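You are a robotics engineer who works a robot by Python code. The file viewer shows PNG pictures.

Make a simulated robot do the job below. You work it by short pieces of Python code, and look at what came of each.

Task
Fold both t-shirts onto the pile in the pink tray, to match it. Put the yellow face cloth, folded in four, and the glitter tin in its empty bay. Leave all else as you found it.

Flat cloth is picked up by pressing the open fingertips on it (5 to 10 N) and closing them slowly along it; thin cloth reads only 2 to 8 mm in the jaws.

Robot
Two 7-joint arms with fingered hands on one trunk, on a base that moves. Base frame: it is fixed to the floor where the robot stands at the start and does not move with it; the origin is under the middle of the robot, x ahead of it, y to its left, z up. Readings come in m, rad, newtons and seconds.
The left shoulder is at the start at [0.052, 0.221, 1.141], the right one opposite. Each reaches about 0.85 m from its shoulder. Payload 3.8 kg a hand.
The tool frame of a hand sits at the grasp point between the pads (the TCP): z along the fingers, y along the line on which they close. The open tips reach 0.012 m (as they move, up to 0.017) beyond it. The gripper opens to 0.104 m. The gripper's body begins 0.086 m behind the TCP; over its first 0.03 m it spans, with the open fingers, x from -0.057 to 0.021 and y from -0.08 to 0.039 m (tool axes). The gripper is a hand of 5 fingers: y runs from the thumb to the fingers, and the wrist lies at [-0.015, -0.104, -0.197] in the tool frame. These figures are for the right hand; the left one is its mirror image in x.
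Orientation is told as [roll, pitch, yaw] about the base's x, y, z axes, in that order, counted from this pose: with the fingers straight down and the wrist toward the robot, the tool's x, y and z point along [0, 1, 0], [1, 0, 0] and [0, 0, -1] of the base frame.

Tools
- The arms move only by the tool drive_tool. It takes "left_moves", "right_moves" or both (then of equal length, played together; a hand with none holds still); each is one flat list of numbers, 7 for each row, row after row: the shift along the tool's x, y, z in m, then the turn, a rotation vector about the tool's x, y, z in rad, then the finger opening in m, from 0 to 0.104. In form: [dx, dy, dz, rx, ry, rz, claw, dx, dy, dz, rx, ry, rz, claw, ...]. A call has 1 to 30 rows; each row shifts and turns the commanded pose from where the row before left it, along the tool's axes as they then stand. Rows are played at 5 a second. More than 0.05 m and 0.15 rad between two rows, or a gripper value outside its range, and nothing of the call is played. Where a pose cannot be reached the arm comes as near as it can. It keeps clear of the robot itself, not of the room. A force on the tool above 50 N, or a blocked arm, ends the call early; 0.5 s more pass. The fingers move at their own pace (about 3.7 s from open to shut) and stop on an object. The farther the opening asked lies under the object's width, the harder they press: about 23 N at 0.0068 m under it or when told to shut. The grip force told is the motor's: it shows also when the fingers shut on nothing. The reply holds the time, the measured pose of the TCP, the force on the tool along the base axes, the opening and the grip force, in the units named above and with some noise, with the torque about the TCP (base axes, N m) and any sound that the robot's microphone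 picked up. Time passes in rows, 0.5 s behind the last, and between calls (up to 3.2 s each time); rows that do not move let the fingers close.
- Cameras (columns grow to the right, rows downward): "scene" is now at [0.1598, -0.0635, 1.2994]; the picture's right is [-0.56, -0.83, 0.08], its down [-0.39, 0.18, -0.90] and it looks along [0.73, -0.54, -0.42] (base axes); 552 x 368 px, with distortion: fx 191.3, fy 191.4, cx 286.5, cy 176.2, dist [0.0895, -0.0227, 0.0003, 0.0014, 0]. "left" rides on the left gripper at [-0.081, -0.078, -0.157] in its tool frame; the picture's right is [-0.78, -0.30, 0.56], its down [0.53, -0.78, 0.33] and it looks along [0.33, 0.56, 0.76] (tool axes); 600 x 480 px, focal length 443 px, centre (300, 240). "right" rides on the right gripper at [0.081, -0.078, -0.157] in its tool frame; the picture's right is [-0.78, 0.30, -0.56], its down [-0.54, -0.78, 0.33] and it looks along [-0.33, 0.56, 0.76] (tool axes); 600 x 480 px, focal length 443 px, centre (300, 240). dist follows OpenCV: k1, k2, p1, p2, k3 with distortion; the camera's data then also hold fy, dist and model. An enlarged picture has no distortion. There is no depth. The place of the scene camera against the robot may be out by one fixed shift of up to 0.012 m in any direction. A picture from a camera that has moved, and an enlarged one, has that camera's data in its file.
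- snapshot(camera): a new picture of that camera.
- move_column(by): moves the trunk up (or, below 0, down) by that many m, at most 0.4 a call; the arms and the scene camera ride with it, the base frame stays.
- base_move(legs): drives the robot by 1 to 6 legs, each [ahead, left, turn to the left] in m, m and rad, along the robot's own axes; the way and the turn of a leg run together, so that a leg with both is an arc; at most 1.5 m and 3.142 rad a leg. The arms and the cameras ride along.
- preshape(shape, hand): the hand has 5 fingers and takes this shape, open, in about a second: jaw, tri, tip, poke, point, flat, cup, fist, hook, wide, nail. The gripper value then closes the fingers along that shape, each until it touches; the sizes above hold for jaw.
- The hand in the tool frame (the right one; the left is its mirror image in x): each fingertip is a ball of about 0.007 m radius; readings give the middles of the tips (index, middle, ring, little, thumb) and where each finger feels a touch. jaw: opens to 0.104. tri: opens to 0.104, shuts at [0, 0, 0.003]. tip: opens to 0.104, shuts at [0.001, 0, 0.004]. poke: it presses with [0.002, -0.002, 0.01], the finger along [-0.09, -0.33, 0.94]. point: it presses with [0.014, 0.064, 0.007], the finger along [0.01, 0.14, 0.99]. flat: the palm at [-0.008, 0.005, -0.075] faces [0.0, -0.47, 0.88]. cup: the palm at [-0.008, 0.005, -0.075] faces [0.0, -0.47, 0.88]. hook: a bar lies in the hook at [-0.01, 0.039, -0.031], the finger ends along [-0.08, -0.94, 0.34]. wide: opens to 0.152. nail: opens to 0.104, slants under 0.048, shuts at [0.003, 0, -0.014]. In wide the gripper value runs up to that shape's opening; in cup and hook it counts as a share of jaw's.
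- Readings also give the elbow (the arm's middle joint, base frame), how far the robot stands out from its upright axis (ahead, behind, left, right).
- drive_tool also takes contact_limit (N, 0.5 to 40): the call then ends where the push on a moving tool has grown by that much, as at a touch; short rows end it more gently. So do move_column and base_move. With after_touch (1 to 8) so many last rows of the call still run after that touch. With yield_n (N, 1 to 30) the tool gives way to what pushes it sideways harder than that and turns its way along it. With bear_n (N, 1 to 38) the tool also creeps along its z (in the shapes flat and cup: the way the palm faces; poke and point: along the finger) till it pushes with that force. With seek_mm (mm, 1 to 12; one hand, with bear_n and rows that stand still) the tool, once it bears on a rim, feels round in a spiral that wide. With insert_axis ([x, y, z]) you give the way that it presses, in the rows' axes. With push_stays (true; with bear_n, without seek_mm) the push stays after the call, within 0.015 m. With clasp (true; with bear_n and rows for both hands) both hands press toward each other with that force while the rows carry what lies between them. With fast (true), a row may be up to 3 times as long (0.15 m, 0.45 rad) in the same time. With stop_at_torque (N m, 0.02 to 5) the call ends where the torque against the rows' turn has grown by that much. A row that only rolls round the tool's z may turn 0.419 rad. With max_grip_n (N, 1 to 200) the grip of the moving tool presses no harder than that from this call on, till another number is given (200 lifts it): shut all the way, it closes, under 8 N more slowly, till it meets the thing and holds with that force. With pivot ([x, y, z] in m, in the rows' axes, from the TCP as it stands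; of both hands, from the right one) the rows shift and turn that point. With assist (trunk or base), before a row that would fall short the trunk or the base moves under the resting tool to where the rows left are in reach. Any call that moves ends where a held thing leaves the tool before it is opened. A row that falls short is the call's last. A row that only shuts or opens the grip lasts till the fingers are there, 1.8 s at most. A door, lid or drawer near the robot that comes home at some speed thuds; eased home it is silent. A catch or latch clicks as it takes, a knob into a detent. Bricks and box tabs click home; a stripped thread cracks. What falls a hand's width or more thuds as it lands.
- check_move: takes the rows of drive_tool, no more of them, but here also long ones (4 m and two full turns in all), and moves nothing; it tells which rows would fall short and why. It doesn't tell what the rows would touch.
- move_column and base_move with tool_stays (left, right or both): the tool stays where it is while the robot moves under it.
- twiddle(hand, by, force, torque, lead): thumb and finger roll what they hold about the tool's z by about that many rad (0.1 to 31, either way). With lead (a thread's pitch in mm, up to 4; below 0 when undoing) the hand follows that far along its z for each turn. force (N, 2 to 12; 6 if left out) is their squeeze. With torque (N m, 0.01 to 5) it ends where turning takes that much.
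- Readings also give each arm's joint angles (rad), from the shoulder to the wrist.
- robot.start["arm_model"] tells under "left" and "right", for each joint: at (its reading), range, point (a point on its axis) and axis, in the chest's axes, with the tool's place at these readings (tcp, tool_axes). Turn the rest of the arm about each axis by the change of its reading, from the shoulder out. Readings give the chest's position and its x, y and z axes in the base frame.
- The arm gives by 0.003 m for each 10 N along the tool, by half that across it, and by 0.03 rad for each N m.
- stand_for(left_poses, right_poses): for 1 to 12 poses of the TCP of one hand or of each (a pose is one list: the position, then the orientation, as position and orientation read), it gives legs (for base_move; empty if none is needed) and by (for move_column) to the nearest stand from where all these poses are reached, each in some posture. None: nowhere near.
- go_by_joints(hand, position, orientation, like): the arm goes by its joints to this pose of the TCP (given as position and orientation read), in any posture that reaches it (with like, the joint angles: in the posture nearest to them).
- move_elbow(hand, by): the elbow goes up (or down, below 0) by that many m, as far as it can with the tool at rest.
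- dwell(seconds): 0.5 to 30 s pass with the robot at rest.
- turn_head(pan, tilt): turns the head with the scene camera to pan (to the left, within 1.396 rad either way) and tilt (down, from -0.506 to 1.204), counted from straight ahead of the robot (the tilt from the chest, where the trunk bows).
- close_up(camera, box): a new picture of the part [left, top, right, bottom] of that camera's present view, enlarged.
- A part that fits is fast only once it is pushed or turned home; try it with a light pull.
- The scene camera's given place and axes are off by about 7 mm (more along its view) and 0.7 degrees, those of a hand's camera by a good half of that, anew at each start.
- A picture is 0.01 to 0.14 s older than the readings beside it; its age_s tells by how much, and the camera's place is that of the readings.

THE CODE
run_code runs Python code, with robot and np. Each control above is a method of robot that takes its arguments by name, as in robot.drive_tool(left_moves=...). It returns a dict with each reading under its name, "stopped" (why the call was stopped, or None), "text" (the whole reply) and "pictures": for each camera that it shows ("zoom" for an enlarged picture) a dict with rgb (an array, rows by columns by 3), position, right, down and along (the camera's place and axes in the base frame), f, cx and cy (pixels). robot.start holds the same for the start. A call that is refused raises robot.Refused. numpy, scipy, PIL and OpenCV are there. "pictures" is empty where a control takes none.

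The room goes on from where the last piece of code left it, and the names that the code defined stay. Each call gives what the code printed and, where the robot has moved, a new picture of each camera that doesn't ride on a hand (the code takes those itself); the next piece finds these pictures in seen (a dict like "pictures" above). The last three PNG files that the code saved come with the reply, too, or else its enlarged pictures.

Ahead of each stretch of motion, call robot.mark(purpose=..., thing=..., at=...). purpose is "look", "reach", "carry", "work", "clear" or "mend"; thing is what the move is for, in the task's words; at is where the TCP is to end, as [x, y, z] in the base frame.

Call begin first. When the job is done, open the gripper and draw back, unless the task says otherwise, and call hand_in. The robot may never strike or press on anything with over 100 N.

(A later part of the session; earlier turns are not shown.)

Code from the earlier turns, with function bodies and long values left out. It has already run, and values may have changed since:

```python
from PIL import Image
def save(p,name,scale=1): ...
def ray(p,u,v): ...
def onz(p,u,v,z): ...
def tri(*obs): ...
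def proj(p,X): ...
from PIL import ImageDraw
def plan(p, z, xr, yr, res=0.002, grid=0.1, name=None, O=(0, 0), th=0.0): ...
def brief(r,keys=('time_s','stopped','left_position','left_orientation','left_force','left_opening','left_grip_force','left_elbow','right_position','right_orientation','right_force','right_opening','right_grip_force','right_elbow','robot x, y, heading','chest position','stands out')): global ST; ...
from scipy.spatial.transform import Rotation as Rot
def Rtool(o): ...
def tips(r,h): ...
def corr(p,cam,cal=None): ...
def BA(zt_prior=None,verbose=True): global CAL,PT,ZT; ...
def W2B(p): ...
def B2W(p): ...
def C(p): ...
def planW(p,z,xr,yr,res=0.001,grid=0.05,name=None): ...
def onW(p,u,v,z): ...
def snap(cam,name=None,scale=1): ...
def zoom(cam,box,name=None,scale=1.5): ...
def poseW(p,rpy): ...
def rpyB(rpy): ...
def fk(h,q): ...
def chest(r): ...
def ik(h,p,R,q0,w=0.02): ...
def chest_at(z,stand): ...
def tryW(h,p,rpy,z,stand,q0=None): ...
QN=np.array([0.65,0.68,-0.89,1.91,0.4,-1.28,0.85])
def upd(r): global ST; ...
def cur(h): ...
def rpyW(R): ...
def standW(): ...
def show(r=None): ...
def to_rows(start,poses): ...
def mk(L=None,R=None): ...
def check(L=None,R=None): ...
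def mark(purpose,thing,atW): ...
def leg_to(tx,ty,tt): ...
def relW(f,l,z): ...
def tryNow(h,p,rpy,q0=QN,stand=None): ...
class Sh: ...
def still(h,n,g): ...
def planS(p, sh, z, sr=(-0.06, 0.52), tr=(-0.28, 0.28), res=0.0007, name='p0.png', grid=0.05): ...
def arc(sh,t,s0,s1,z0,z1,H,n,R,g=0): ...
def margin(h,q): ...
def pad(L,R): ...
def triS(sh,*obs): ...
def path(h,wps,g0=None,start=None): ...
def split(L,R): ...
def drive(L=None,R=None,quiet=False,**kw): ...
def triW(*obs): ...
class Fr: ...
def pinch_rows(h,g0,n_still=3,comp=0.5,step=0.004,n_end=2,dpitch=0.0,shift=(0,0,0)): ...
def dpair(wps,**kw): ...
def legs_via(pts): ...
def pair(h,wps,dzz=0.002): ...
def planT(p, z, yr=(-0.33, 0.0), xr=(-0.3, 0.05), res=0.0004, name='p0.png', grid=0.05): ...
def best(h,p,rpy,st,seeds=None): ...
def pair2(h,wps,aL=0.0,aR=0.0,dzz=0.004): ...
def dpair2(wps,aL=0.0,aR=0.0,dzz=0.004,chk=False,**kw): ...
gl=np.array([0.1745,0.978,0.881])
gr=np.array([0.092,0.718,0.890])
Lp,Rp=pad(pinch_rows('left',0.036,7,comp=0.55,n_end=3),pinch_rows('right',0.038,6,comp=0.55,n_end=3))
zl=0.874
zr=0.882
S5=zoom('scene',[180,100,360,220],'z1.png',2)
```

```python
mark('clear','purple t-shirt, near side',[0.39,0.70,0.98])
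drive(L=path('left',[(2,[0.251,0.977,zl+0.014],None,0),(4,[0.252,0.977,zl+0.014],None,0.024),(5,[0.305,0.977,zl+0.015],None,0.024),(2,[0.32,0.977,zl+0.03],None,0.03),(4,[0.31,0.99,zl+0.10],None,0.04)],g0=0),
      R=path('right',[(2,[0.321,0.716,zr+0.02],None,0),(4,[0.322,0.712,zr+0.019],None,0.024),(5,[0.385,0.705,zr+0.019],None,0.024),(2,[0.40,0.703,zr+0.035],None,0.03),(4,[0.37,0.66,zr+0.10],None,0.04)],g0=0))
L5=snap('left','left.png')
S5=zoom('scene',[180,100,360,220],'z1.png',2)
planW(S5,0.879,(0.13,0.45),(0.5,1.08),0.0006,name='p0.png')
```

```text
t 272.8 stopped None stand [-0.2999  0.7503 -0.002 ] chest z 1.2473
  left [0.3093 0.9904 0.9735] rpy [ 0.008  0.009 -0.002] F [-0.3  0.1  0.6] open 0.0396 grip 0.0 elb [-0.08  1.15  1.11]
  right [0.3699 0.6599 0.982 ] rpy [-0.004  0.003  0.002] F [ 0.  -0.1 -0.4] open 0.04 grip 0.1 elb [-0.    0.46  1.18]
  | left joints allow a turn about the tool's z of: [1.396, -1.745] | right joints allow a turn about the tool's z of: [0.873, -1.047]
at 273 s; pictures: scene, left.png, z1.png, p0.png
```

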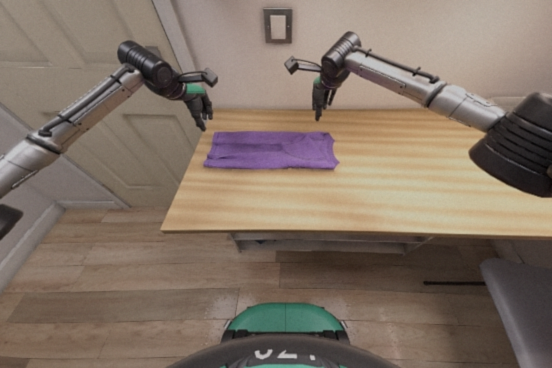

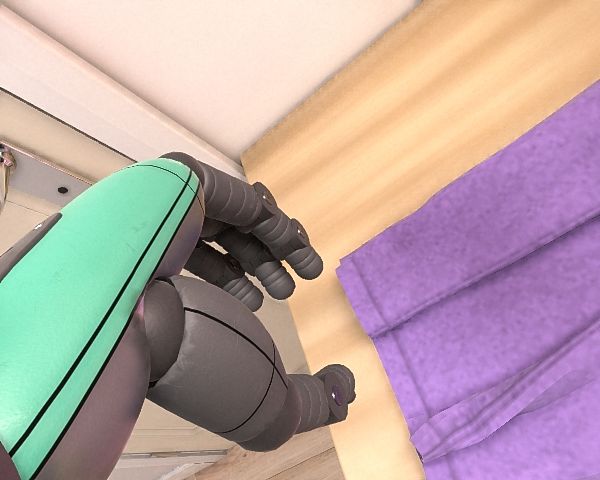

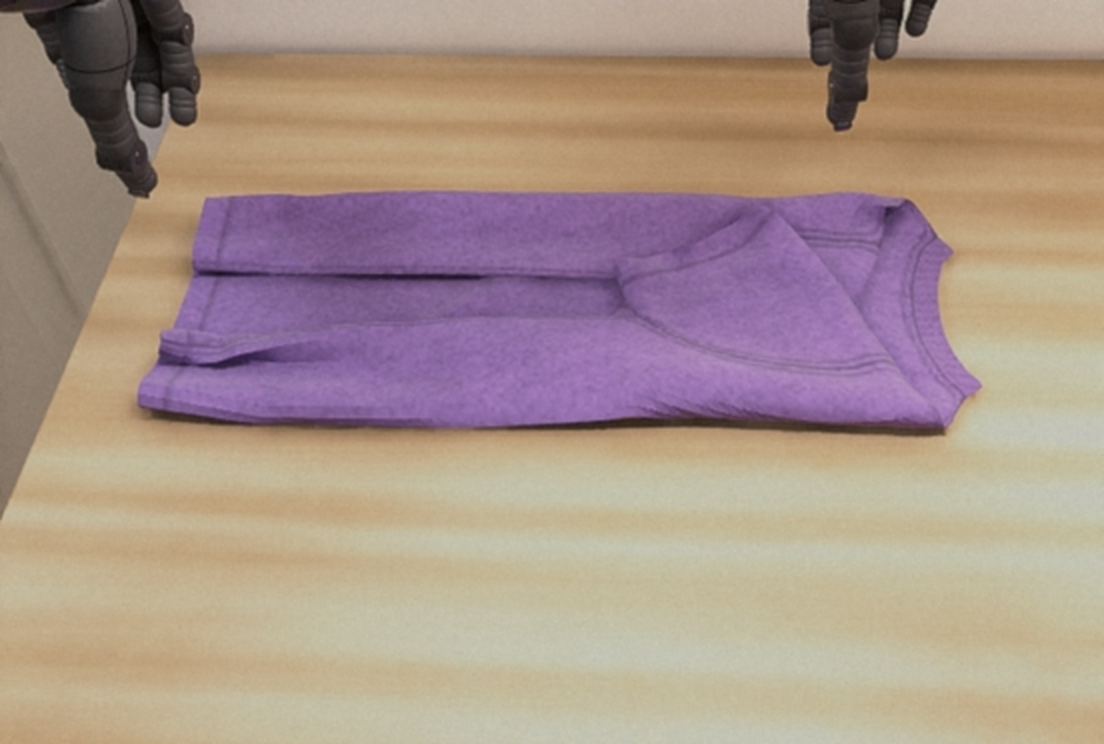

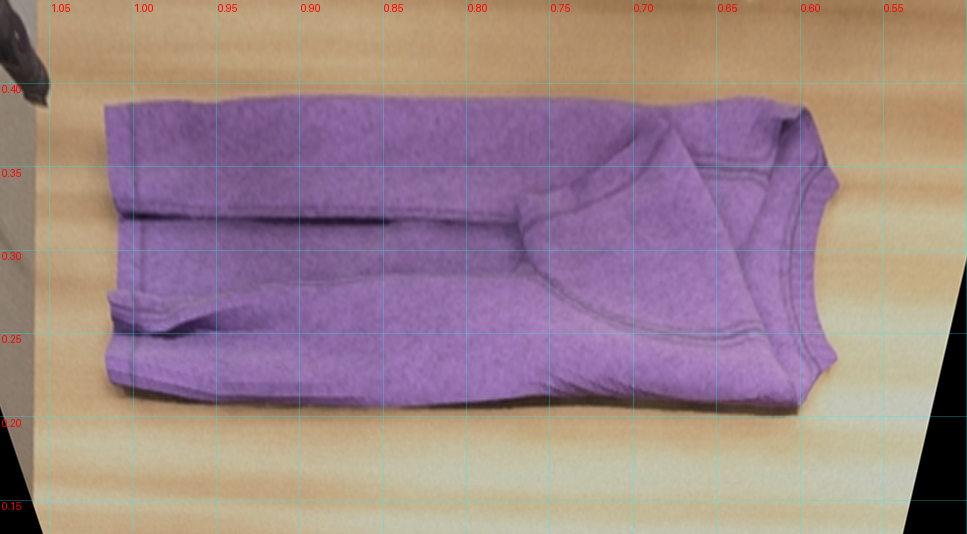

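```python
print(ST['chest position'],ST['chest axes'],standW())
def chest_z(z,stand):
    Z=[1.147,1.248,1.319]; x=np.interp(z,Z,[0.0129,-0.0141,-0.0255]); pit=np.interp(z,Z,[0.1476,0.0515,0.0135])
    Rz=Rot.from_euler('z',stand[2]).as_matrix()
    return np.array([stand[0],stand[1],0])+Rz@np.array([x,0,z]), Rz@Rot.from_euler('y',pit).as_matrix()
SEEDS=(QN,np.array([1.1,0.13,-0.35,0.9,1.0,-1.6,-1.2]),np.array([0.5,0.9,-1.2,2.0,-0.3,-1.0,1.8]),np.array([1.2,0.0,-1.6,1.0,0.5,-0.8,1.2]))
def bestz(h,p,rpy,st,z):
    cp,cR=chest_z(z,st); o=None
    for q0 in SEEDS:
        q,e,er=ik(h,cR.T@(np.array(p)-cp),cR.T@Rtool(rpy),q0,w=0.005); sc=margin(h,q)-100*e-10*er
        if o is None or sc>o[0]: o=(sc,q,e,cp+cR@fk(h,q)[2][3])
        if sc>0.25: break
    return o
import time; t0=time.time()
for z in(1.247,1.17):
  for sy,hd in((0.5,0.45),(0.5,0.6),(0.5,0.75),(0.56,0.45),(0.56,0.6),(0.62,0.45),(0.62,0.3)):
    st=(-0.225,sy,hd); out=[]
    for h,p,y in(('left',[0.235,0.775,0.88],np.pi/2-0.6),('right',[0.36,0.775,0.885],np.pi/2+0.35)):
        sc,q,e,el=bestz(h,p,[0,-0.1,y],st,z); out.append((round(float(sc),2),np.round(q,1).tolist()))
    print(z,st,out)
print(time.time()-t0)
```

```text
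[-0.088, 0.3339, 1.2473] [[0.3429, 0.9379, -0.0518], [-0.9392, 0.3434, 0.0], [0.0178, 0.0486, 0.9987]] [-0.2999  0.7503 -0.002 ]
1.247 (-0.225, 0.5, 0.45) [(0.35, [0.7, 0.2, -1.0, 1.5, -0.1, -1.7, 1.4]), (-2.04, [1.3, -0.1, -0.9, 0.2, 1.6, -1.1, -1.5])]
1.247 (-0.225, 0.5, 0.6) [(0.42, [0.8, 0.1, -1.1, 1.4, -0.0, -1.6, 1.4]), (0.3, [1.2, 0.1, -0.4, 0.3, 1.1, -1.3, -1.4])]
1.247 (-0.225, 0.5, 0.75) [(0.29, [0.8, -0.1, -1.2, 1.2, -0.0, -1.5, 1.3]), (0.76, [0.9, 0.4, -0.6, 0.8, 1.4, -1.2, -1.2])]
1.247 (-0.225, 0.56, 0.45) [(0.28, [0.7, 0.1, -1.1, 1.5, -0.1, -1.7, 1.5]), (0.19, [1.4, 0.1, -1.7, 0.2, -0.7, 1.2, 1.6])]
1.247 (-0.225, 0.56, 0.6) [(0.35, [0.8, -0.0, -1.2, 1.4, -0.1, -1.7, 1.4]), (0.74, [1.0, 0.4, -0.7, 0.8, 1.5, -1.3, -1.3])]
1.247 (-0.225, 0.62, 0.45) [(0.27, [1.1, 0.1, -1.6, 1.4, 0.4, -1.7, 1.9]), (0.63, [1.0, 0.3, -0.6, 0.8, 1.4, -1.4, -1.4])]
1.247 (-0.225, 0.62, 0.3) [(0.26, [0.4, -0.1, -0.7, 1.6, -0.6, -1.7, 1.2]), (-0.28, [1.4, -0.0, -1.8, 0.2, -0.6, 1.2, 1.5])]
1.17 (-0.225, 0.5, 0.45) [(0.3, [1.5, 0.4, -1.6, 1.7, 0.6, -1.7, 1.9]), (0.37, [1.3, -0.0, -0.5, 0.5, 1.1, -1.4, -1.3])]
1.17 (-0.225, 0.5, 0.6) [(0.3, [1.3, 0.2, -1.5, 1.6, 0.5, -1.7, 1.7]), (0.59, [1.1, 0.3, -0.5, 0.9, 1.2, -1.4, -1.1])]
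1.17 (-0.225, 0.5, 0.75) [(0.29, [1.0, -0.1, -1.1, 1.4, 0.0, -1.7, 1.3]), (0.62, [1.0, 0.5, -0.5, 1.2, 1.3, -1.4, -1.0])]
1.17 (-0.225, 0.56, 0.45) [(0.19, [0.5, -0.2, -0.7, 1.7, -0.6, -1.8, 1.0]), (0.55, [1.1, 0.2, -0.6, 0.9, 1.3, -1.5, -1.2])]
1.17 (-0.225, 0.56, 0.6) [(0.21, [1.3, 0.1, -1.5, 1.6, 0.5, -1.8, 1.7]), (0.57, [1.0, 0.5, -0.5, 1.1, 1.4, -1.4, -1.0])]
1.17 (-0.225, 0.62, 0.45) [(0.12, [0.6, -0.2, -0.8, 1.6, -0.6, -1.9, 1.1]), (0.54, [1.1, 0.4, -0.6, 1.1, 1.4, -1.5, -1.1])]
1.17 (-0.225, 0.62, 0.3) [(0.07, [0.5, -0.2, -0.7, 1.8, -0.6, -1.9, 1.1]), (0.48, [1.2, 0.1, -0.5, 0.8, 1.2, -1.5, -1.3])]
5.169218063354492
at 273 s; pictures: none, as the robot has not moved
```

```python
yL=0.8; yR=1.92; z=1.247
def test(st,items):
    return [round(float(bestz(h,p,[0,pt,y],st,z)[0]),2) for h,p,y,pt in items]
A=[('left',[0.22,0.615,0.88],yL,-0.1),('right',[0.368,0.615,0.885],yR,-0.1),('left',[0.226,0.72,1.01],yL,0),('right',[0.365,0.72,1.01],yR,0)]
B=[('left',[0.226,0.985,0.90],yL,0.1),('right',[0.365,0.985,0.905],yR,0.1),('left',[0.225,0.815,0.88],yL,-0.1),('right',[0.368,0.815,0.885],yR,-0.1)]
for sy in(0.47,0.52,0.57):
    for hd in(0.2,0.3,0.4): print('A',sy,hd,test((-0.225,sy,hd),A))
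for sy in(0.66,0.72,0.77):
    for hd in(0.45,0.6,0.75): print('B',sy,hd,test((-0.225,sy,hd),B))
```

```text
A 0.47 0.2 [0.3, -2.02, 0.32, -3.91]
A 0.47 0.3 [0.33, -0.5, 0.28, -2.34]
A 0.47 0.4 [0.26, 0.54, 0.36, -0.79]
A 0.52 0.2 [0.24, -0.8, 0.32, -2.05]
A 0.52 0.3 [0.27, 0.47, 0.25, -0.52]
A 0.52 0.4 [0.26, 0.61, 0.22, 0.44]
A 0.57 0.2 [0.22, 0.19, 0.18, -0.46]
A 0.57 0.3 [0.2, 0.5, 0.19, 0.42]
A 0.57 0.4 [0.23, 0.6, 0.17, 0.42]
B 0.66 0.45 [0.43, -4.62, 0.3, 0.59]
B 0.66 0.6 [0.5, -2.22, 0.32, 0.68]
B 0.66 0.75 [0.43, 0.14, 0.22, 0.71]
B 0.72 0.45 [0.35, -1.92, 0.26, 0.66]
B 0.72 0.6 [0.47, 0.37, 0.22, 0.63]
B 0.72 0.75 [0.38, 0.64, 0.07, 0.62]
B 0.77 0.45 [0.31, 0.08, 0.23, 0.55]
B 0.77 0.6 [0.4, 0.66, 0.07, 0.6]
B 0.77 0.75 [0.29, 0.63, -1.45, 0.64]
at 273 s; pictures: none, as the robot has not moved
```

```python
import inspect
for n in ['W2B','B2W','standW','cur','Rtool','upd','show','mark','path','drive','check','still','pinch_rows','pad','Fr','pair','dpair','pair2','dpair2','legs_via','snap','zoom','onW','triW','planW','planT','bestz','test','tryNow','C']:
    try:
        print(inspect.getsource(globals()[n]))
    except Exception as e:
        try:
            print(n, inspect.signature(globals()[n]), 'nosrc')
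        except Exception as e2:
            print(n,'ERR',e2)
show()
p=snap('scene','s.png',2)
```

```text
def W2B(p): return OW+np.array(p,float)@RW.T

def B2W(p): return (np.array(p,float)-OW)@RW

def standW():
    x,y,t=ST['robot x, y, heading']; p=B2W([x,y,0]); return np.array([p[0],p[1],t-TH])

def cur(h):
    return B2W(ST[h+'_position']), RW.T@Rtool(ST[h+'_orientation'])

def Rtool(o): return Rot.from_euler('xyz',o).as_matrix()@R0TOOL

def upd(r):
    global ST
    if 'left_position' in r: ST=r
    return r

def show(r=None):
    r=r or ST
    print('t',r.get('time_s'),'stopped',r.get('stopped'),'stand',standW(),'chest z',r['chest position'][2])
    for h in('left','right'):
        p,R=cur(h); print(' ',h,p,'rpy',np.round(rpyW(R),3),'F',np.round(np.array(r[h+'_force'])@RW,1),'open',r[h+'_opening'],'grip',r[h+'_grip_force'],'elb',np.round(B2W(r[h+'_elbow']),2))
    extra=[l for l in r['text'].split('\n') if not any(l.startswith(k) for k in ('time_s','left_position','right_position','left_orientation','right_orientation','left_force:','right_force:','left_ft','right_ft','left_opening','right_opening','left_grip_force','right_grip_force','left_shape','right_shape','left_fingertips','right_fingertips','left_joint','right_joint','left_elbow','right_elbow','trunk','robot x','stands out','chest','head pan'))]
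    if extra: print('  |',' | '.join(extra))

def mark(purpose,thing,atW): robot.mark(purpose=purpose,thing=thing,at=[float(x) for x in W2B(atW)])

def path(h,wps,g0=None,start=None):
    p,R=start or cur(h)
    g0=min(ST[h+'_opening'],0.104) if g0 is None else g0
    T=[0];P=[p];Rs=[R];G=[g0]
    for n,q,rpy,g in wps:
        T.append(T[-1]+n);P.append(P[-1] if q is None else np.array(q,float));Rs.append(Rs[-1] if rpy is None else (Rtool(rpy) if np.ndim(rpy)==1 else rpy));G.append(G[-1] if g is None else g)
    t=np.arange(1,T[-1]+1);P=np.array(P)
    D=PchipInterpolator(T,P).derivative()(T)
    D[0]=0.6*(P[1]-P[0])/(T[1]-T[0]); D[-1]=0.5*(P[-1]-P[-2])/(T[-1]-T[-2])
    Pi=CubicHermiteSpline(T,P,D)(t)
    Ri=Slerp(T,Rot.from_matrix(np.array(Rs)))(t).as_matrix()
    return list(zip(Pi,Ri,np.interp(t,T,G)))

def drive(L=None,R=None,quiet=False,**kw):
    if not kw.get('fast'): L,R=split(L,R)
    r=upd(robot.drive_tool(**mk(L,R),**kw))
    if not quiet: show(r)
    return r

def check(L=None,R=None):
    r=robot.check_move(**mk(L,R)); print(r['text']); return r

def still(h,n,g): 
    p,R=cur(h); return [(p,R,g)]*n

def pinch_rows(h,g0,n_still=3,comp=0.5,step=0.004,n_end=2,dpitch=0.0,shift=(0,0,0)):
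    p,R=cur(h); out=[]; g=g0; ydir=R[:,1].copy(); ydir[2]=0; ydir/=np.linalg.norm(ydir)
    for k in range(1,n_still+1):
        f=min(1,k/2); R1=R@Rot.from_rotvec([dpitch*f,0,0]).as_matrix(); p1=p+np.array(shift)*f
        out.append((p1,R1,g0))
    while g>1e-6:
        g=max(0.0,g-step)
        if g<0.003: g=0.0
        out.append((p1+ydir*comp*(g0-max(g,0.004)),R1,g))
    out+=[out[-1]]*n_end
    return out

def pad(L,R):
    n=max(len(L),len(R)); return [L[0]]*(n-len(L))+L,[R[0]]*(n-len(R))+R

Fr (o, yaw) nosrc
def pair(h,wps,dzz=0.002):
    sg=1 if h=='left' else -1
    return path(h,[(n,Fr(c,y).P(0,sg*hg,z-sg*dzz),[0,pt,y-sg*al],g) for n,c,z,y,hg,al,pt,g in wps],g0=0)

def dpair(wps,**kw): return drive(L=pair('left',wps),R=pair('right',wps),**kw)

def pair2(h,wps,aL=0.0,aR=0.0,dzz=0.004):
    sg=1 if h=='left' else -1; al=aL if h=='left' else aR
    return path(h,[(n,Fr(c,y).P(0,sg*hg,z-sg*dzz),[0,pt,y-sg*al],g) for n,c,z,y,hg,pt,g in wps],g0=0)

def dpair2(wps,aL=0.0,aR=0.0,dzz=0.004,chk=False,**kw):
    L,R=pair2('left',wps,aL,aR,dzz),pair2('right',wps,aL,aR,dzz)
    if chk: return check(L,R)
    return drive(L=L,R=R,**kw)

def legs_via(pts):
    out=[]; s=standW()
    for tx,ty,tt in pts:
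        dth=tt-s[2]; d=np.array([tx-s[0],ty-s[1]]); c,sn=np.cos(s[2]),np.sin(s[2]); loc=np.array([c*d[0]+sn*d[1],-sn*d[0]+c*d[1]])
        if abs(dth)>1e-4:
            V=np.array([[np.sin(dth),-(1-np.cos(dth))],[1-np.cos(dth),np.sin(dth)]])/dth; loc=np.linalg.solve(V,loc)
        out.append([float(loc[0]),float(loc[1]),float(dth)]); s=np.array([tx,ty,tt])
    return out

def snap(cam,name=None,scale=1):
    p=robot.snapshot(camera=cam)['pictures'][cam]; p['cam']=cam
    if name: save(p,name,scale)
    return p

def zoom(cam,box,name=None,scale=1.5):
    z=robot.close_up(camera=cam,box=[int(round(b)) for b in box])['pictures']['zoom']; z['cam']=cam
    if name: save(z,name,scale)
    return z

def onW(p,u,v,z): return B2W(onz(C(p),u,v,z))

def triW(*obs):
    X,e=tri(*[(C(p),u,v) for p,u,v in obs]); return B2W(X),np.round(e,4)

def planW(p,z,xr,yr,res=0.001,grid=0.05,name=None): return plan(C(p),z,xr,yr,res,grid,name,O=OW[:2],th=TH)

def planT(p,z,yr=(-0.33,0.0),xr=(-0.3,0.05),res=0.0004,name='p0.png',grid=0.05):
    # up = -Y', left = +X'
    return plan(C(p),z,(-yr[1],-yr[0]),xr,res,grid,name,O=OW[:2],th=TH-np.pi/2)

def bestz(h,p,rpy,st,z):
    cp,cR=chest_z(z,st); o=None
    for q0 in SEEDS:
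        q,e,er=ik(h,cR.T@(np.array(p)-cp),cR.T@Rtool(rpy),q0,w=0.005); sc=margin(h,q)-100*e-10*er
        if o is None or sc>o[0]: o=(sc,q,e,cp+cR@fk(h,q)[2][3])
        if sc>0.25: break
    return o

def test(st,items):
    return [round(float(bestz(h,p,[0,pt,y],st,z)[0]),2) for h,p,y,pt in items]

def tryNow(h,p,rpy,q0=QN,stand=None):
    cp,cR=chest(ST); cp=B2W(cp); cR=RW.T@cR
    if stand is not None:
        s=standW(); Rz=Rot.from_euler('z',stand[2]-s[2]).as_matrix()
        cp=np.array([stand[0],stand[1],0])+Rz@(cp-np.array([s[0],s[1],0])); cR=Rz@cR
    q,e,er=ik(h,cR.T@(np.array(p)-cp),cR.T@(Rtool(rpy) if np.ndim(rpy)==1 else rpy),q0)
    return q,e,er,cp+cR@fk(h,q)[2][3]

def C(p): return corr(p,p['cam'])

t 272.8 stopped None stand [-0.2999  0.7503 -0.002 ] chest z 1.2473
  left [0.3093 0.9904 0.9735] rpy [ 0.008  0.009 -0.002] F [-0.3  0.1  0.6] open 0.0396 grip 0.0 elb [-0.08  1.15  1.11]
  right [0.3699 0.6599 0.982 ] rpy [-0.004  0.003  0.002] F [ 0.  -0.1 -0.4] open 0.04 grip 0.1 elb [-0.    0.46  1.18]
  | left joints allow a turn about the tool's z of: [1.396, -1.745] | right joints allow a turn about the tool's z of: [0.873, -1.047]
at 273 s; pictures: s.png
```

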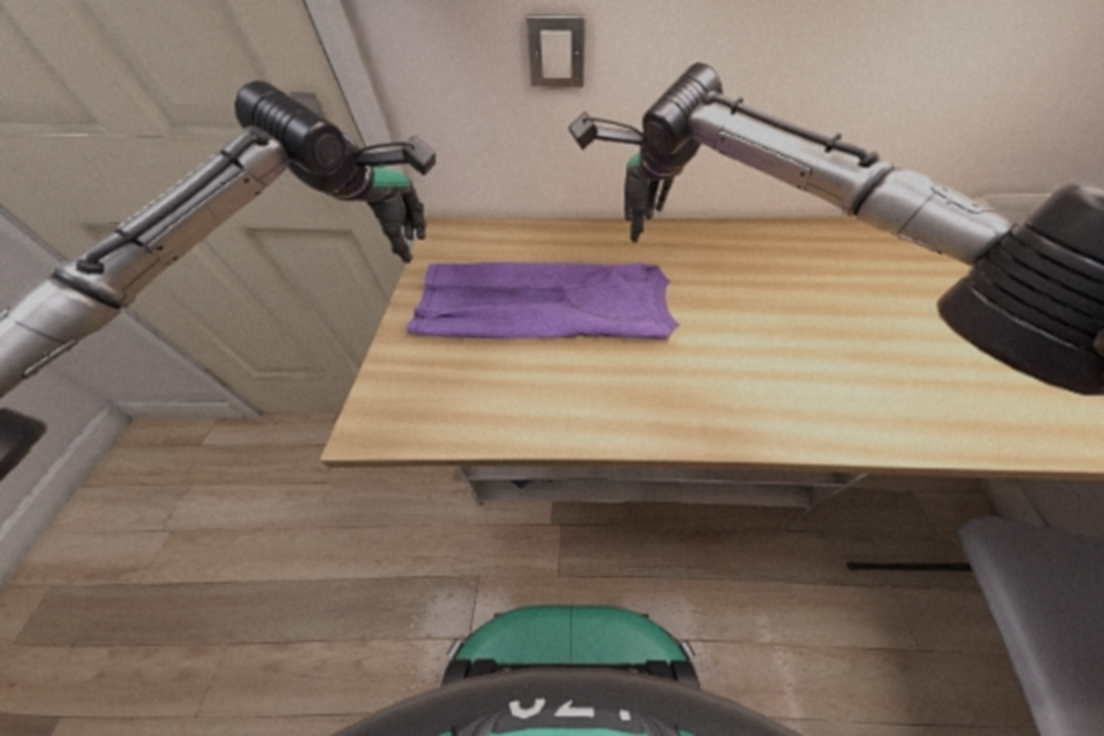

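```python
z=zoom('scene',[190,100,360,200])
planW(z,0.878,(0.12,0.48),(0.5,1.08),0.0006,name='p0.png')
print(ST['text'])
```

```text
time_s: 272.8
left_position: [-0.0981, 1.0072, 0.9735]
left_orientation: [0.008, 0.009, 1.218]
left_force: [-0.2, -0.2, 0.6]
left_ft_torque: [0.0, 0.0, 0.01]
left_opening: 0.0396
left_grip_force: 0.0
left_shape: jaw
left_fingertips: [[-0.0063, 0.027, 0.0041], [0.011, 0.0266, 0.0036], [0.0273, 0.0277, 0.0001], [0.0431, 0.0284, -0.012], [0.0019, -0.0274, 0.0026]]
left_joint angles: [0.939, 0.714, -0.789, 1.51, 0.712, -1.248, 0.545]
left_elbow: [-0.3801, 0.691, 1.113]
right_position: [0.2331, 0.9505, 0.982]
right_orientation: [-0.004, 0.003, 1.222]
right_force: [0.1, 0.0, -0.4]
right_ft_torque: [0.05, 0.02, 0.0]
right_opening: 0.04
right_grip_force: 0.1
right_shape: jaw
right_fingertips: [[0.006, 0.0273, 0.004], [-0.0111, 0.0276, 0.0045], [-0.0276, 0.0276, -0.0003], [-0.0419, 0.0305, -0.0118], [0.0, -0.0282, 0.0024]]
right_joint angles: [1.361, 0.349, -1.314, 1.084, 0.833, -1.121, 0.794]
right_elbow: [0.2971, 0.53, 1.1799]
left joints allow a turn about the tool's z of: [1.396, -1.745]
right joints allow a turn about the tool's z of: [0.873, -1.047]
trunk travel left (down, up): [-0.318, 0.138]
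robot x, y, heading: [-0.082, 0.3526, 1.218]
stands out: [0.74, 0.39, 0.48, 0.37]
chest position: [-0.088, 0.3339, 1.2473]
chest axes: [[0.3429, 0.9379, -0.0518], [-0.9392, 0.3434, 0.0], [0.0178, 0.0486, 0.9987]]
head pan, tilt: [0.0, 0.852]
at 273 s; pictures: p0.png
```

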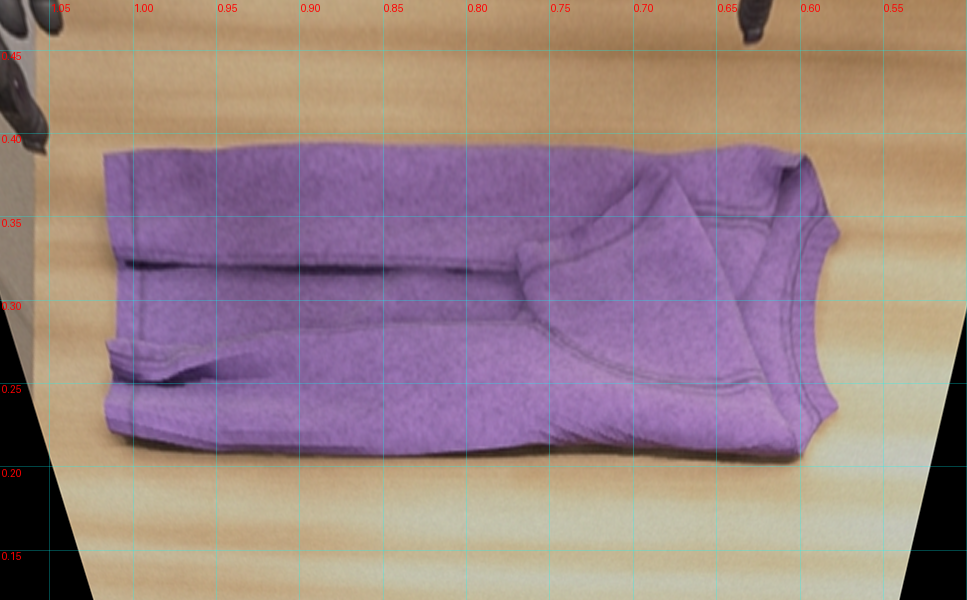

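```python
z=1.247
items=[('left',(0.217,0.612,0.88),0.8,0),('right',(0.3685,0.614,0.888),1.92,0),
       ('left',(0.217,0.70,1.0),0.8,-0.1),('right',(0.3685,0.70,1.0),1.92,-0.1),
       ('left',(0.217,0.79,1.03),0.8,-0.1),('right',(0.3685,0.79,1.03),1.92,-0.1),
       ('left',(0.217,0.9,1.0),0.8,-0.1),('right',(0.3685,0.9,1.0),1.92,-0.1),
       ('left',(0.217,0.985,0.9),0.8,-0.1),('right',(0.3685,0.985,0.9),1.92,-0.1),
       ('left',(0.225,0.815,0.885),0.8,0),('right',(0.368,0.815,0.89),1.92,0)]
for st in [(-0.225,0.55,0.38),(-0.225,0.58,0.45),(-0.225,0.62,0.5),(-0.225,0.66,0.55),(-0.225,0.72,0.6)]:
    print(st,test(st,items))
```

```text
(-0.225, 0.55, 0.38) [0.26, 0.62, 0.14, 0.43, 0.2, -0.63, 0.28, -5.31, 0.65, -11.39, 0.38, -3.22]
(-0.225, 0.58, 0.45) [0.22, 0.62, 0.11, 0.41, 0.2, 0.46, 0.25, -2.84, 0.61, -8.38, 0.37, -0.96]
(-0.225, 0.62, 0.5) [0.04, 0.57, 0.1, 0.45, 0.15, 0.42, 0.27, -0.41, 0.56, -5.43, 0.34, 0.57]
(-0.225, 0.66, 0.55) [-2.71, 0.52, 0.1, 0.46, 0.13, 0.47, 0.31, 0.52, 0.51, -2.75, 0.33, 0.69]
(-0.225, 0.72, 0.6) [-7.01, 0.52, -2.4, 0.32, 0.1, 0.38, 0.25, 0.5, 0.44, 0.39, 0.23, 0.64]
at 273 s; pictures: none, as the robot has not moved
```

```python
mark('reach','purple t-shirt',(0.217,0.612,0.89))
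upd(robot.base_move(legs=legs_via([(-0.228,0.575,0.44)]))); show()
L=path('left',[(7,(0.217,0.66,0.945),[0,0,0.75],0.044),(5,(0.217,0.612,0.915),[0,0,0.8],0.044)])
R=path('right',[(7,(0.385,0.625,0.96),[0,0,1.3],0.044),(5,(0.3685,0.612,0.922),[0,0,1.92],0.044)])
check(L,R)
z=zoom('scene',[250,60,480,220],'z.png')
```

```text
t 274.6 stopped None stand [-0.2367  0.5759  0.439 ] chest z 1.2473
  left [0.219  1.057  0.9734] rpy [0.005 0.01  0.437] F [-0.1 -0.4  0.1] open 0.0396 grip 0.1 elb [-0.2   1.03  1.11]
  right [0.4143 0.7833 0.9825] rpy [-0.007  0.005  0.44 ] F [-0.1  0.2  0. ] open 0.04 grip 0.0 elb [0.16 0.44 1.18]
every row is in reach
left fingertips at the last pose, as now bent (base frame): [[0.221, 0.818, 0.91], [0.206, 0.81, 0.91], [0.19, 0.804, 0.914], [0.176, 0.798, 0.926], [0.238, 0.766, 0.911]]
right fingertips at the last pose, as now bent (base frame): [[0.253, 0.928, 0.917], [0.253, 0.945, 0.917], [0.252, 0.962, 0.921], [0.25, 0.976, 0.933], [0.308, 0.933, 0.918]]
at 275 s; pictures: scene, z.png
```

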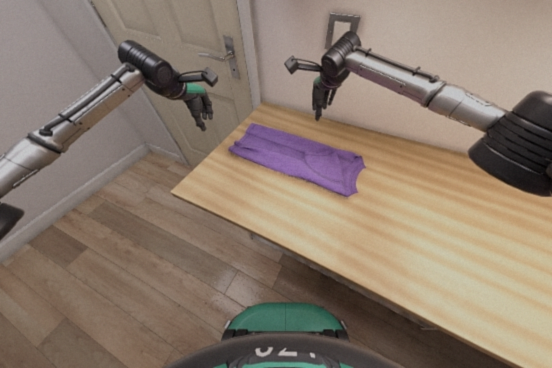

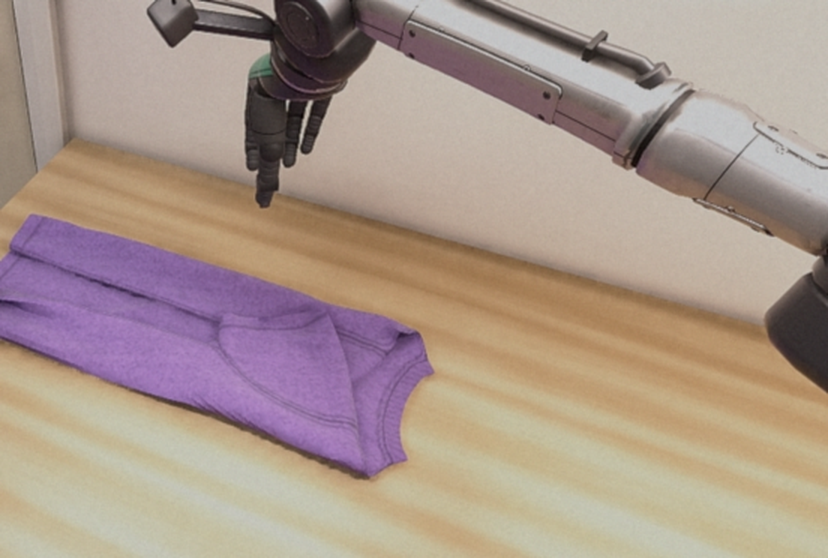

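```python
planW(z,0.878,(0.12,0.48),(0.5,0.9),0.0005,name='p0.png')
drive(L=L,R=R)
pl=snap('left','l.png',1.3); pr=snap('right','r.png',1.3)
```

```text
t 279.0 stopped None stand [-0.2334  0.573   0.44  ] chest z 1.2474
  left [0.2184 0.61   0.9132] rpy [-0.    -0.002  0.798] F [ 0.1 -0.7  0.5] open 0.0437 grip 0.1 elb [-0.05  0.82  1.1 ]
  right [0.3701 0.6108 0.9215] rpy [ 0.    -0.007  1.921] F [ 0.4  0.1 -0.2] open 0.0433 grip 0.0 elb [0.15 0.33 1.15]
  | left joints allow a turn about the tool's z of: [2.967, -0.349] | right joints allow a turn about the tool's z of: [3.491, -0.524]
at 279 s; pictures: scene, p0.png, l.png, r.png
```

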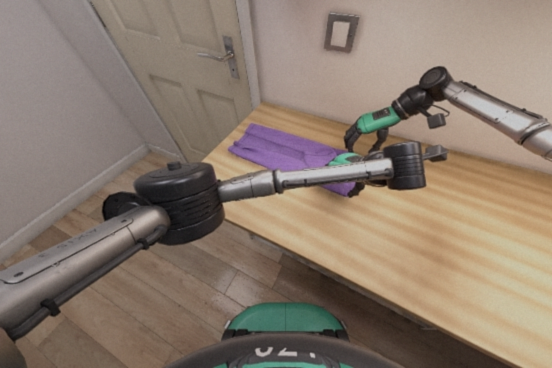

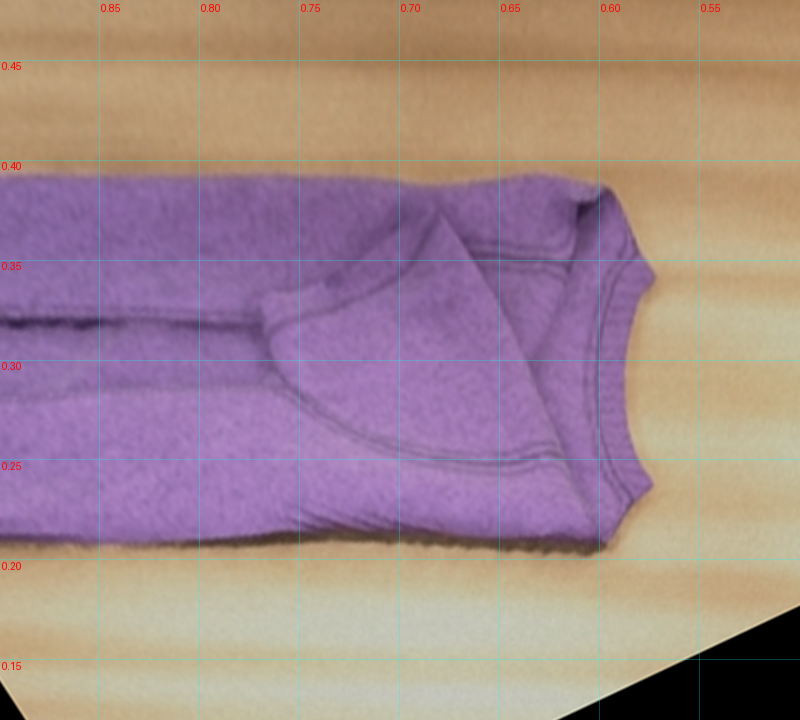

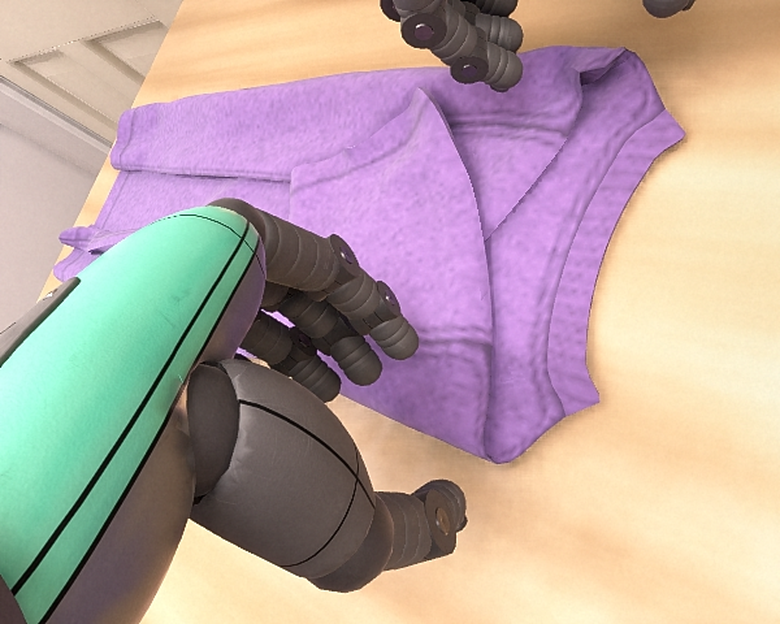

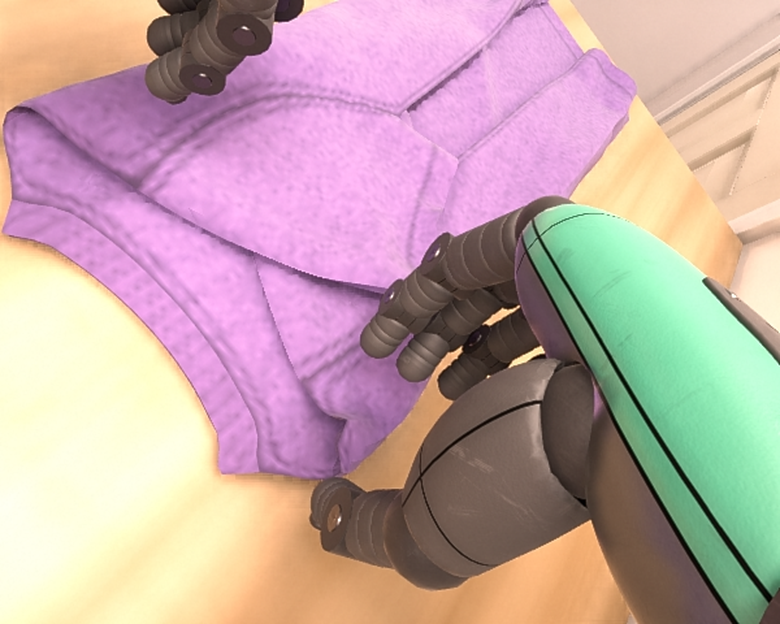

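```python
def landing(h,pic,z,name,shift=(0,0,0),scale=1.3):
    p,R=cur(h); tips=np.array(ST[h+'_fingertips'])
    P=p+np.array(shift)+tips@R.T; P[:,2]=z
    uv=proj(C(pic),np.array([W2B(q) for q in P]))
    I=Image.fromarray(np.asarray(pic['rgb']).astype(np.uint8)); I=I.resize((int(I.width*scale),int(I.height*scale)),Image.BICUBIC); d=ImageDraw.Draw(I)
    for k,(u,v) in enumerate(uv*scale):
        if k==3: continue
        d.ellipse([u-9,v-9,u+9,v+9],outline=(255,0,0),width=2)
    I.save(name); print(h,np.round(P[:,:2],3).tolist())
landing('left',pl,0.875,'l.png'); landing('right',pr,0.882,'r.png')
print(onW(pl,500/1.3,462/1.3,0.876),onW(pl,598/1.3,402/1.3,0.872),onW(pl,686/1.3,136/1.3,0.872),onW(pl,628/1.3,50/1.3,0.878))
print(onW(pr,8/1.3,115/1.3,0.88),onW(pr,3/1.3,234/1.3,0.876),onW(pr,220/1.3,473/1.3,0.878),onW(pr,345/1.3,472/1.3,0.882))
```

```text
left [[0.243, 0.627], [0.23, 0.639], [0.219, 0.651], [0.211, 0.662], [0.197, 0.588]]
right [[0.354, 0.636], [0.371, 0.642], [0.386, 0.648], [0.398, 0.655], [0.381, 0.583]]
[0.2145 0.5929 0.876 ] [0.2457 0.5674 0.872 ] [0.3497 0.5654 0.872 ] [0.386  0.5953 0.878 ]
[0.2162 0.6019 0.88  ] [0.2498 0.5756 0.876 ] [0.3545 0.575  0.878 ] [0.3877 0.6082 0.882 ]
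at 279 s; pictures: l.png, r.png
```

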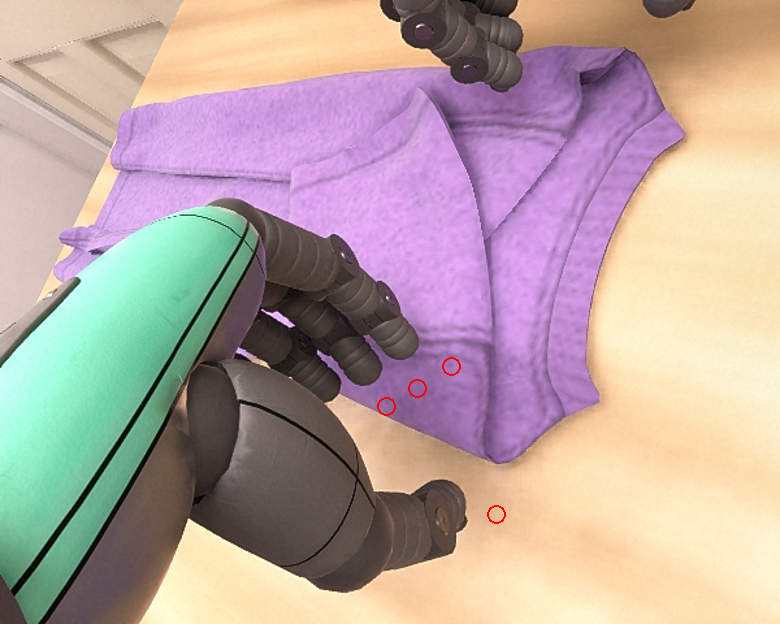

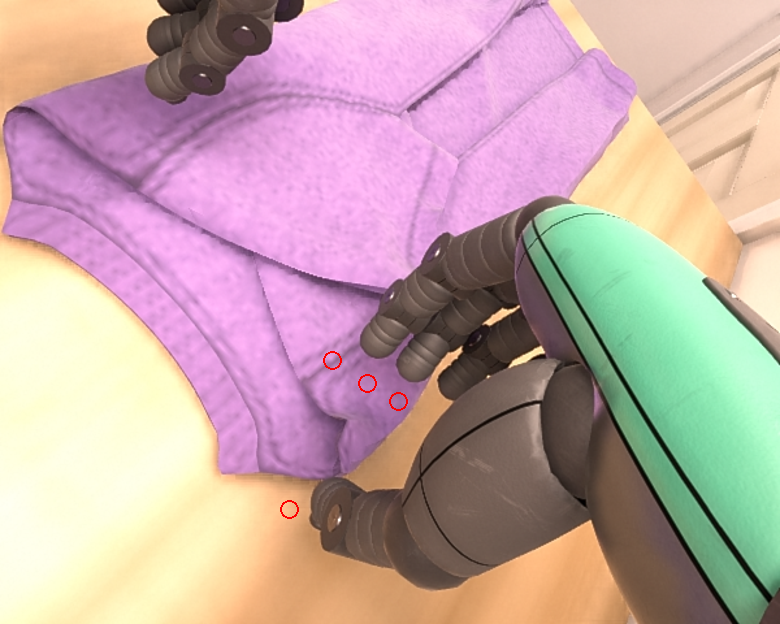

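```python
mark('reach','purple t-shirt',(0.2245,0.609,0.878))
L=path('left',[(3,(0.2245,0.609,0.886),[0,-0.1,0.8],0.044)])
R=path('right',[(3,(0.372,0.613,0.895),[0,-0.1,1.92],0.044)])
drive(L=L,R=R)
L=pinch_rows('left',0.044,n_still=6,comp=0.35); R=pinch_rows('right',0.044,n_still=6,comp=0.35)
drive(L=L,R=R,bear_n=6.5,max_grip_n=14)
pl=snap('left','l.png',1.3); pr=snap('right','r.png',1.3)
```

```text
t 280.1 stopped None stand [-0.2334  0.573   0.44  ] chest z 1.2473
  left [0.2248 0.6089 0.8868] rpy [ 0.002 -0.096  0.798] F [-0.5 -0.5  0.3] open 0.0437 grip 0.0 elb [-0.05  0.81  1.1 ]
  right [0.3725 0.6128 0.8942] rpy [ 0.002 -0.102  1.917] F [ 0.1  0.3 -0.1] open 0.0433 grip 0.2 elb [0.15 0.33 1.13]
  | left joints allow a turn about the tool's z of: [2.967, -0.349] | right joints allow a turn about the tool's z of: [3.316, -0.349]
t 284.4 stopped None stand [-0.2334  0.573   0.44  ] chest z 1.2475
  left [0.2344 0.6202 0.8761] rpy [-0.002 -0.1    0.798] F [-0.8 -0.7  7.6] open 0.0089 grip 14.1 elb [-0.05  0.81  1.1 ]
  right [0.3667 0.6272 0.8837] rpy [-0.003 -0.102  1.916] F [ 0.9 -1.   6.4] open 0.0122 grip 14.2 elb [0.15 0.34 1.13]
  | left_mean force: [0.65, -1.07, 7.0] | right_mean force: [1.46, 0.3, 6.42] | left joints allow a turn about the tool's z of: [2.793, -0.349] | right joints allow a turn about the tool's z of: [3.316, -0.349]
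at 284 s; pictures: scene, l.png, r.png
```

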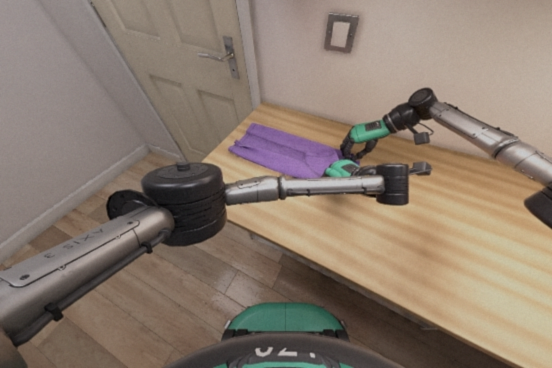

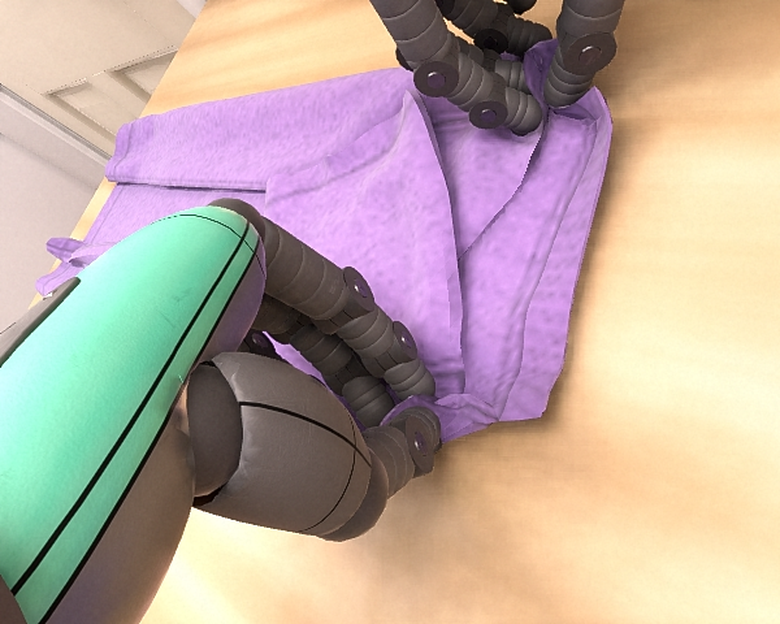

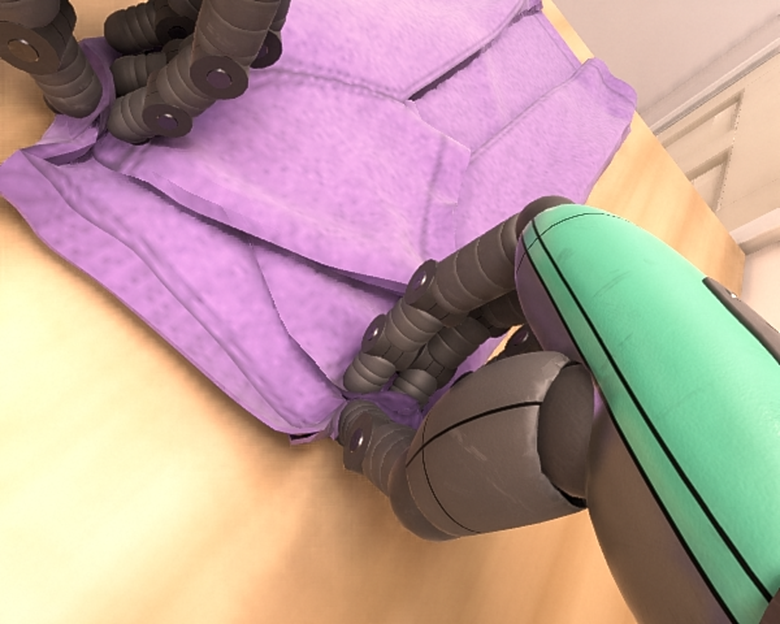

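```python
mark('work','purple t-shirt',(0.232,0.975,0.895))
def both(wps,xl=0.232,xr=0.368,dz=0.007,dy=0.005):
    L=path('left',[(n,(xl,y,z),[0,pt,0.8],g) for n,y,z,pt,g in wps],g0=0)
    R=path('right',[(n,(xr,y+dy,z+dz),[0,pt,1.92],g) for n,y,z,pt,g in wps],g0=0)
    return L,R
L,R=both([(3,0.628,0.915,-0.1,0),(3,0.655,0.965,-0.1,0),(3,0.70,1.0,-0.1,0)])
check(L,R)
drive(L=L,R=R)
pl=snap('left','l.png',1.3); pr=snap('right','r.png',1.3)
z=zoom('scene',[200,80,400,220],'z.png')
```

```text
every row is in reach
left fingertips at the last pose, as now bent (base frame): [[0.149, 0.847, 0.995], [0.134, 0.84, 0.995], [0.12, 0.829, 0.997], [0.107, 0.823, 1.01], [0.153, 0.832, 0.995]]
right fingertips at the last pose, as now bent (base frame): [[0.178, 0.958, 1.0], [0.178, 0.975, 1.0], [0.181, 0.992, 1.003], [0.181, 1.006, 1.015], [0.195, 0.961, 1.002]]
t 287.3 stopped None stand [-0.2334  0.573   0.44  ] chest z 1.2478
  left [0.2324 0.7    0.9962] rpy [ 0.007 -0.1    0.805] F [ 0.2 -0.5  0.3] open 0.0067 grip 14.2 elb [-0.04  0.9   1.17]
  right [0.3671 0.7058 1.0021] rpy [ 0.    -0.094  1.926] F [ 0.2 -0.2 -0.5] open 0.0118 grip 13.9 elb [0.17 0.39 1.17]
  | left joints allow a turn about the tool's z of: [3.316, -1.222] | right joints allow a turn about the tool's z of: [3.316, -0.349]
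at 288 s; pictures: scene, l.png, r.png, z.png
```

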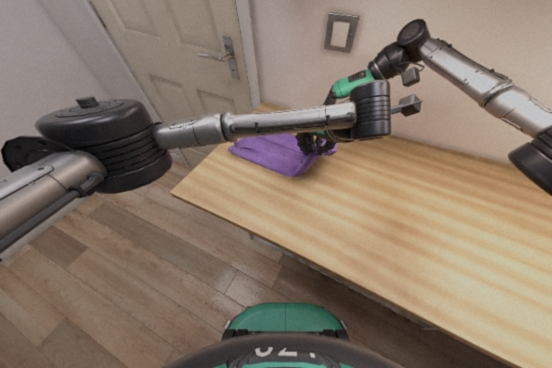

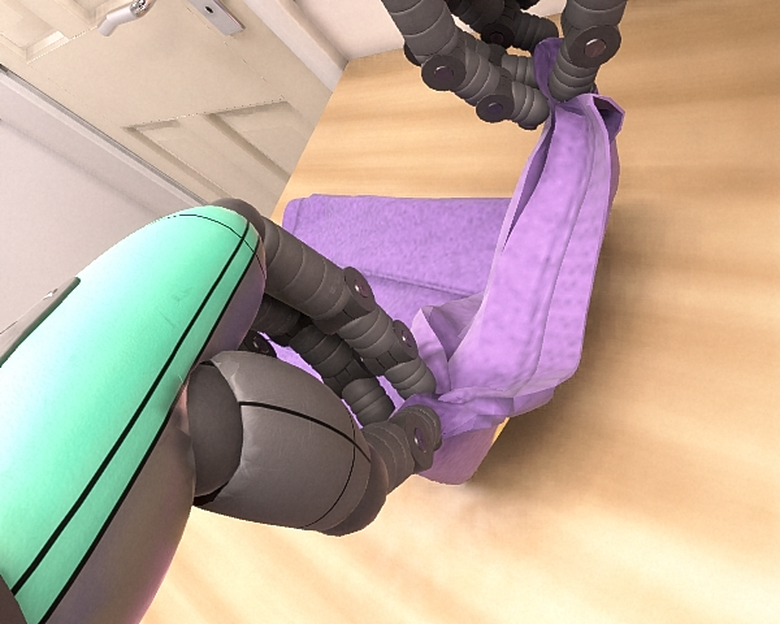

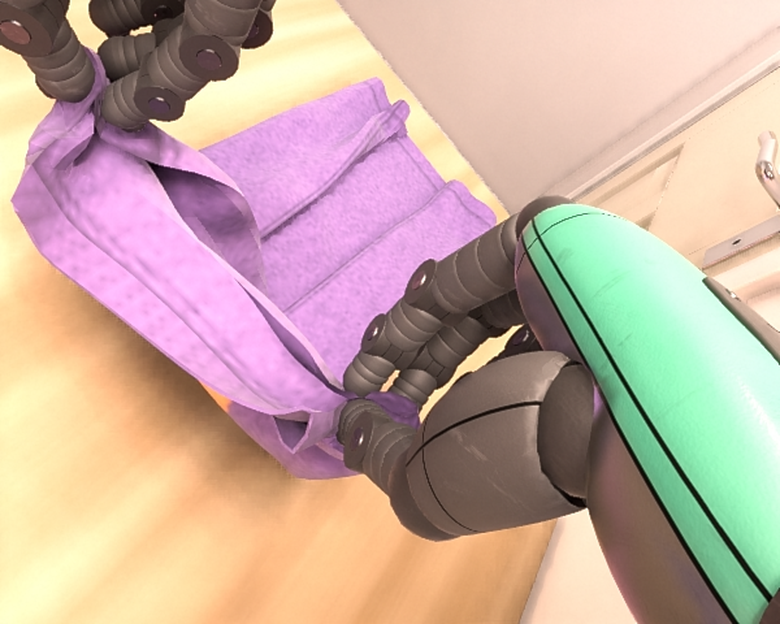

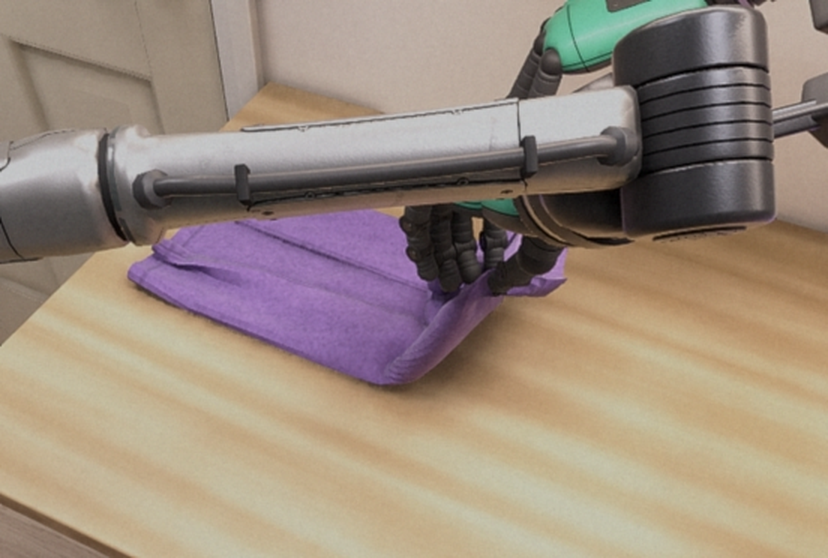

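```python
s=standW()
upd(robot.base_move(legs=legs_via([(s[0]+0.002,s[1]+0.19,0.44)]))); show()
pl=snap('left','l.png',1.3); pr=snap('right','r.png',1.3)
z=zoom('scene',[200,80,400,220],'z.png')
```

```text
t 289.8 stopped None stand [-0.2283  0.7667  0.439 ] chest z 1.2475
  left [0.2346 0.8894 0.9965] rpy [ 0.007 -0.1    0.805] F [ 0.2 -0.9 -0.2] open 0.0067 grip 13.9 elb [-0.04  1.09  1.17]
  right [0.3695 0.8952 1.0018] rpy [ 0.    -0.094  1.926] F [ 0.1  0.  -0.5] open 0.0118 grip 14.0 elb [0.17 0.58 1.17]
at 290 s; pictures: scene, l.png, r.png, z.png
```

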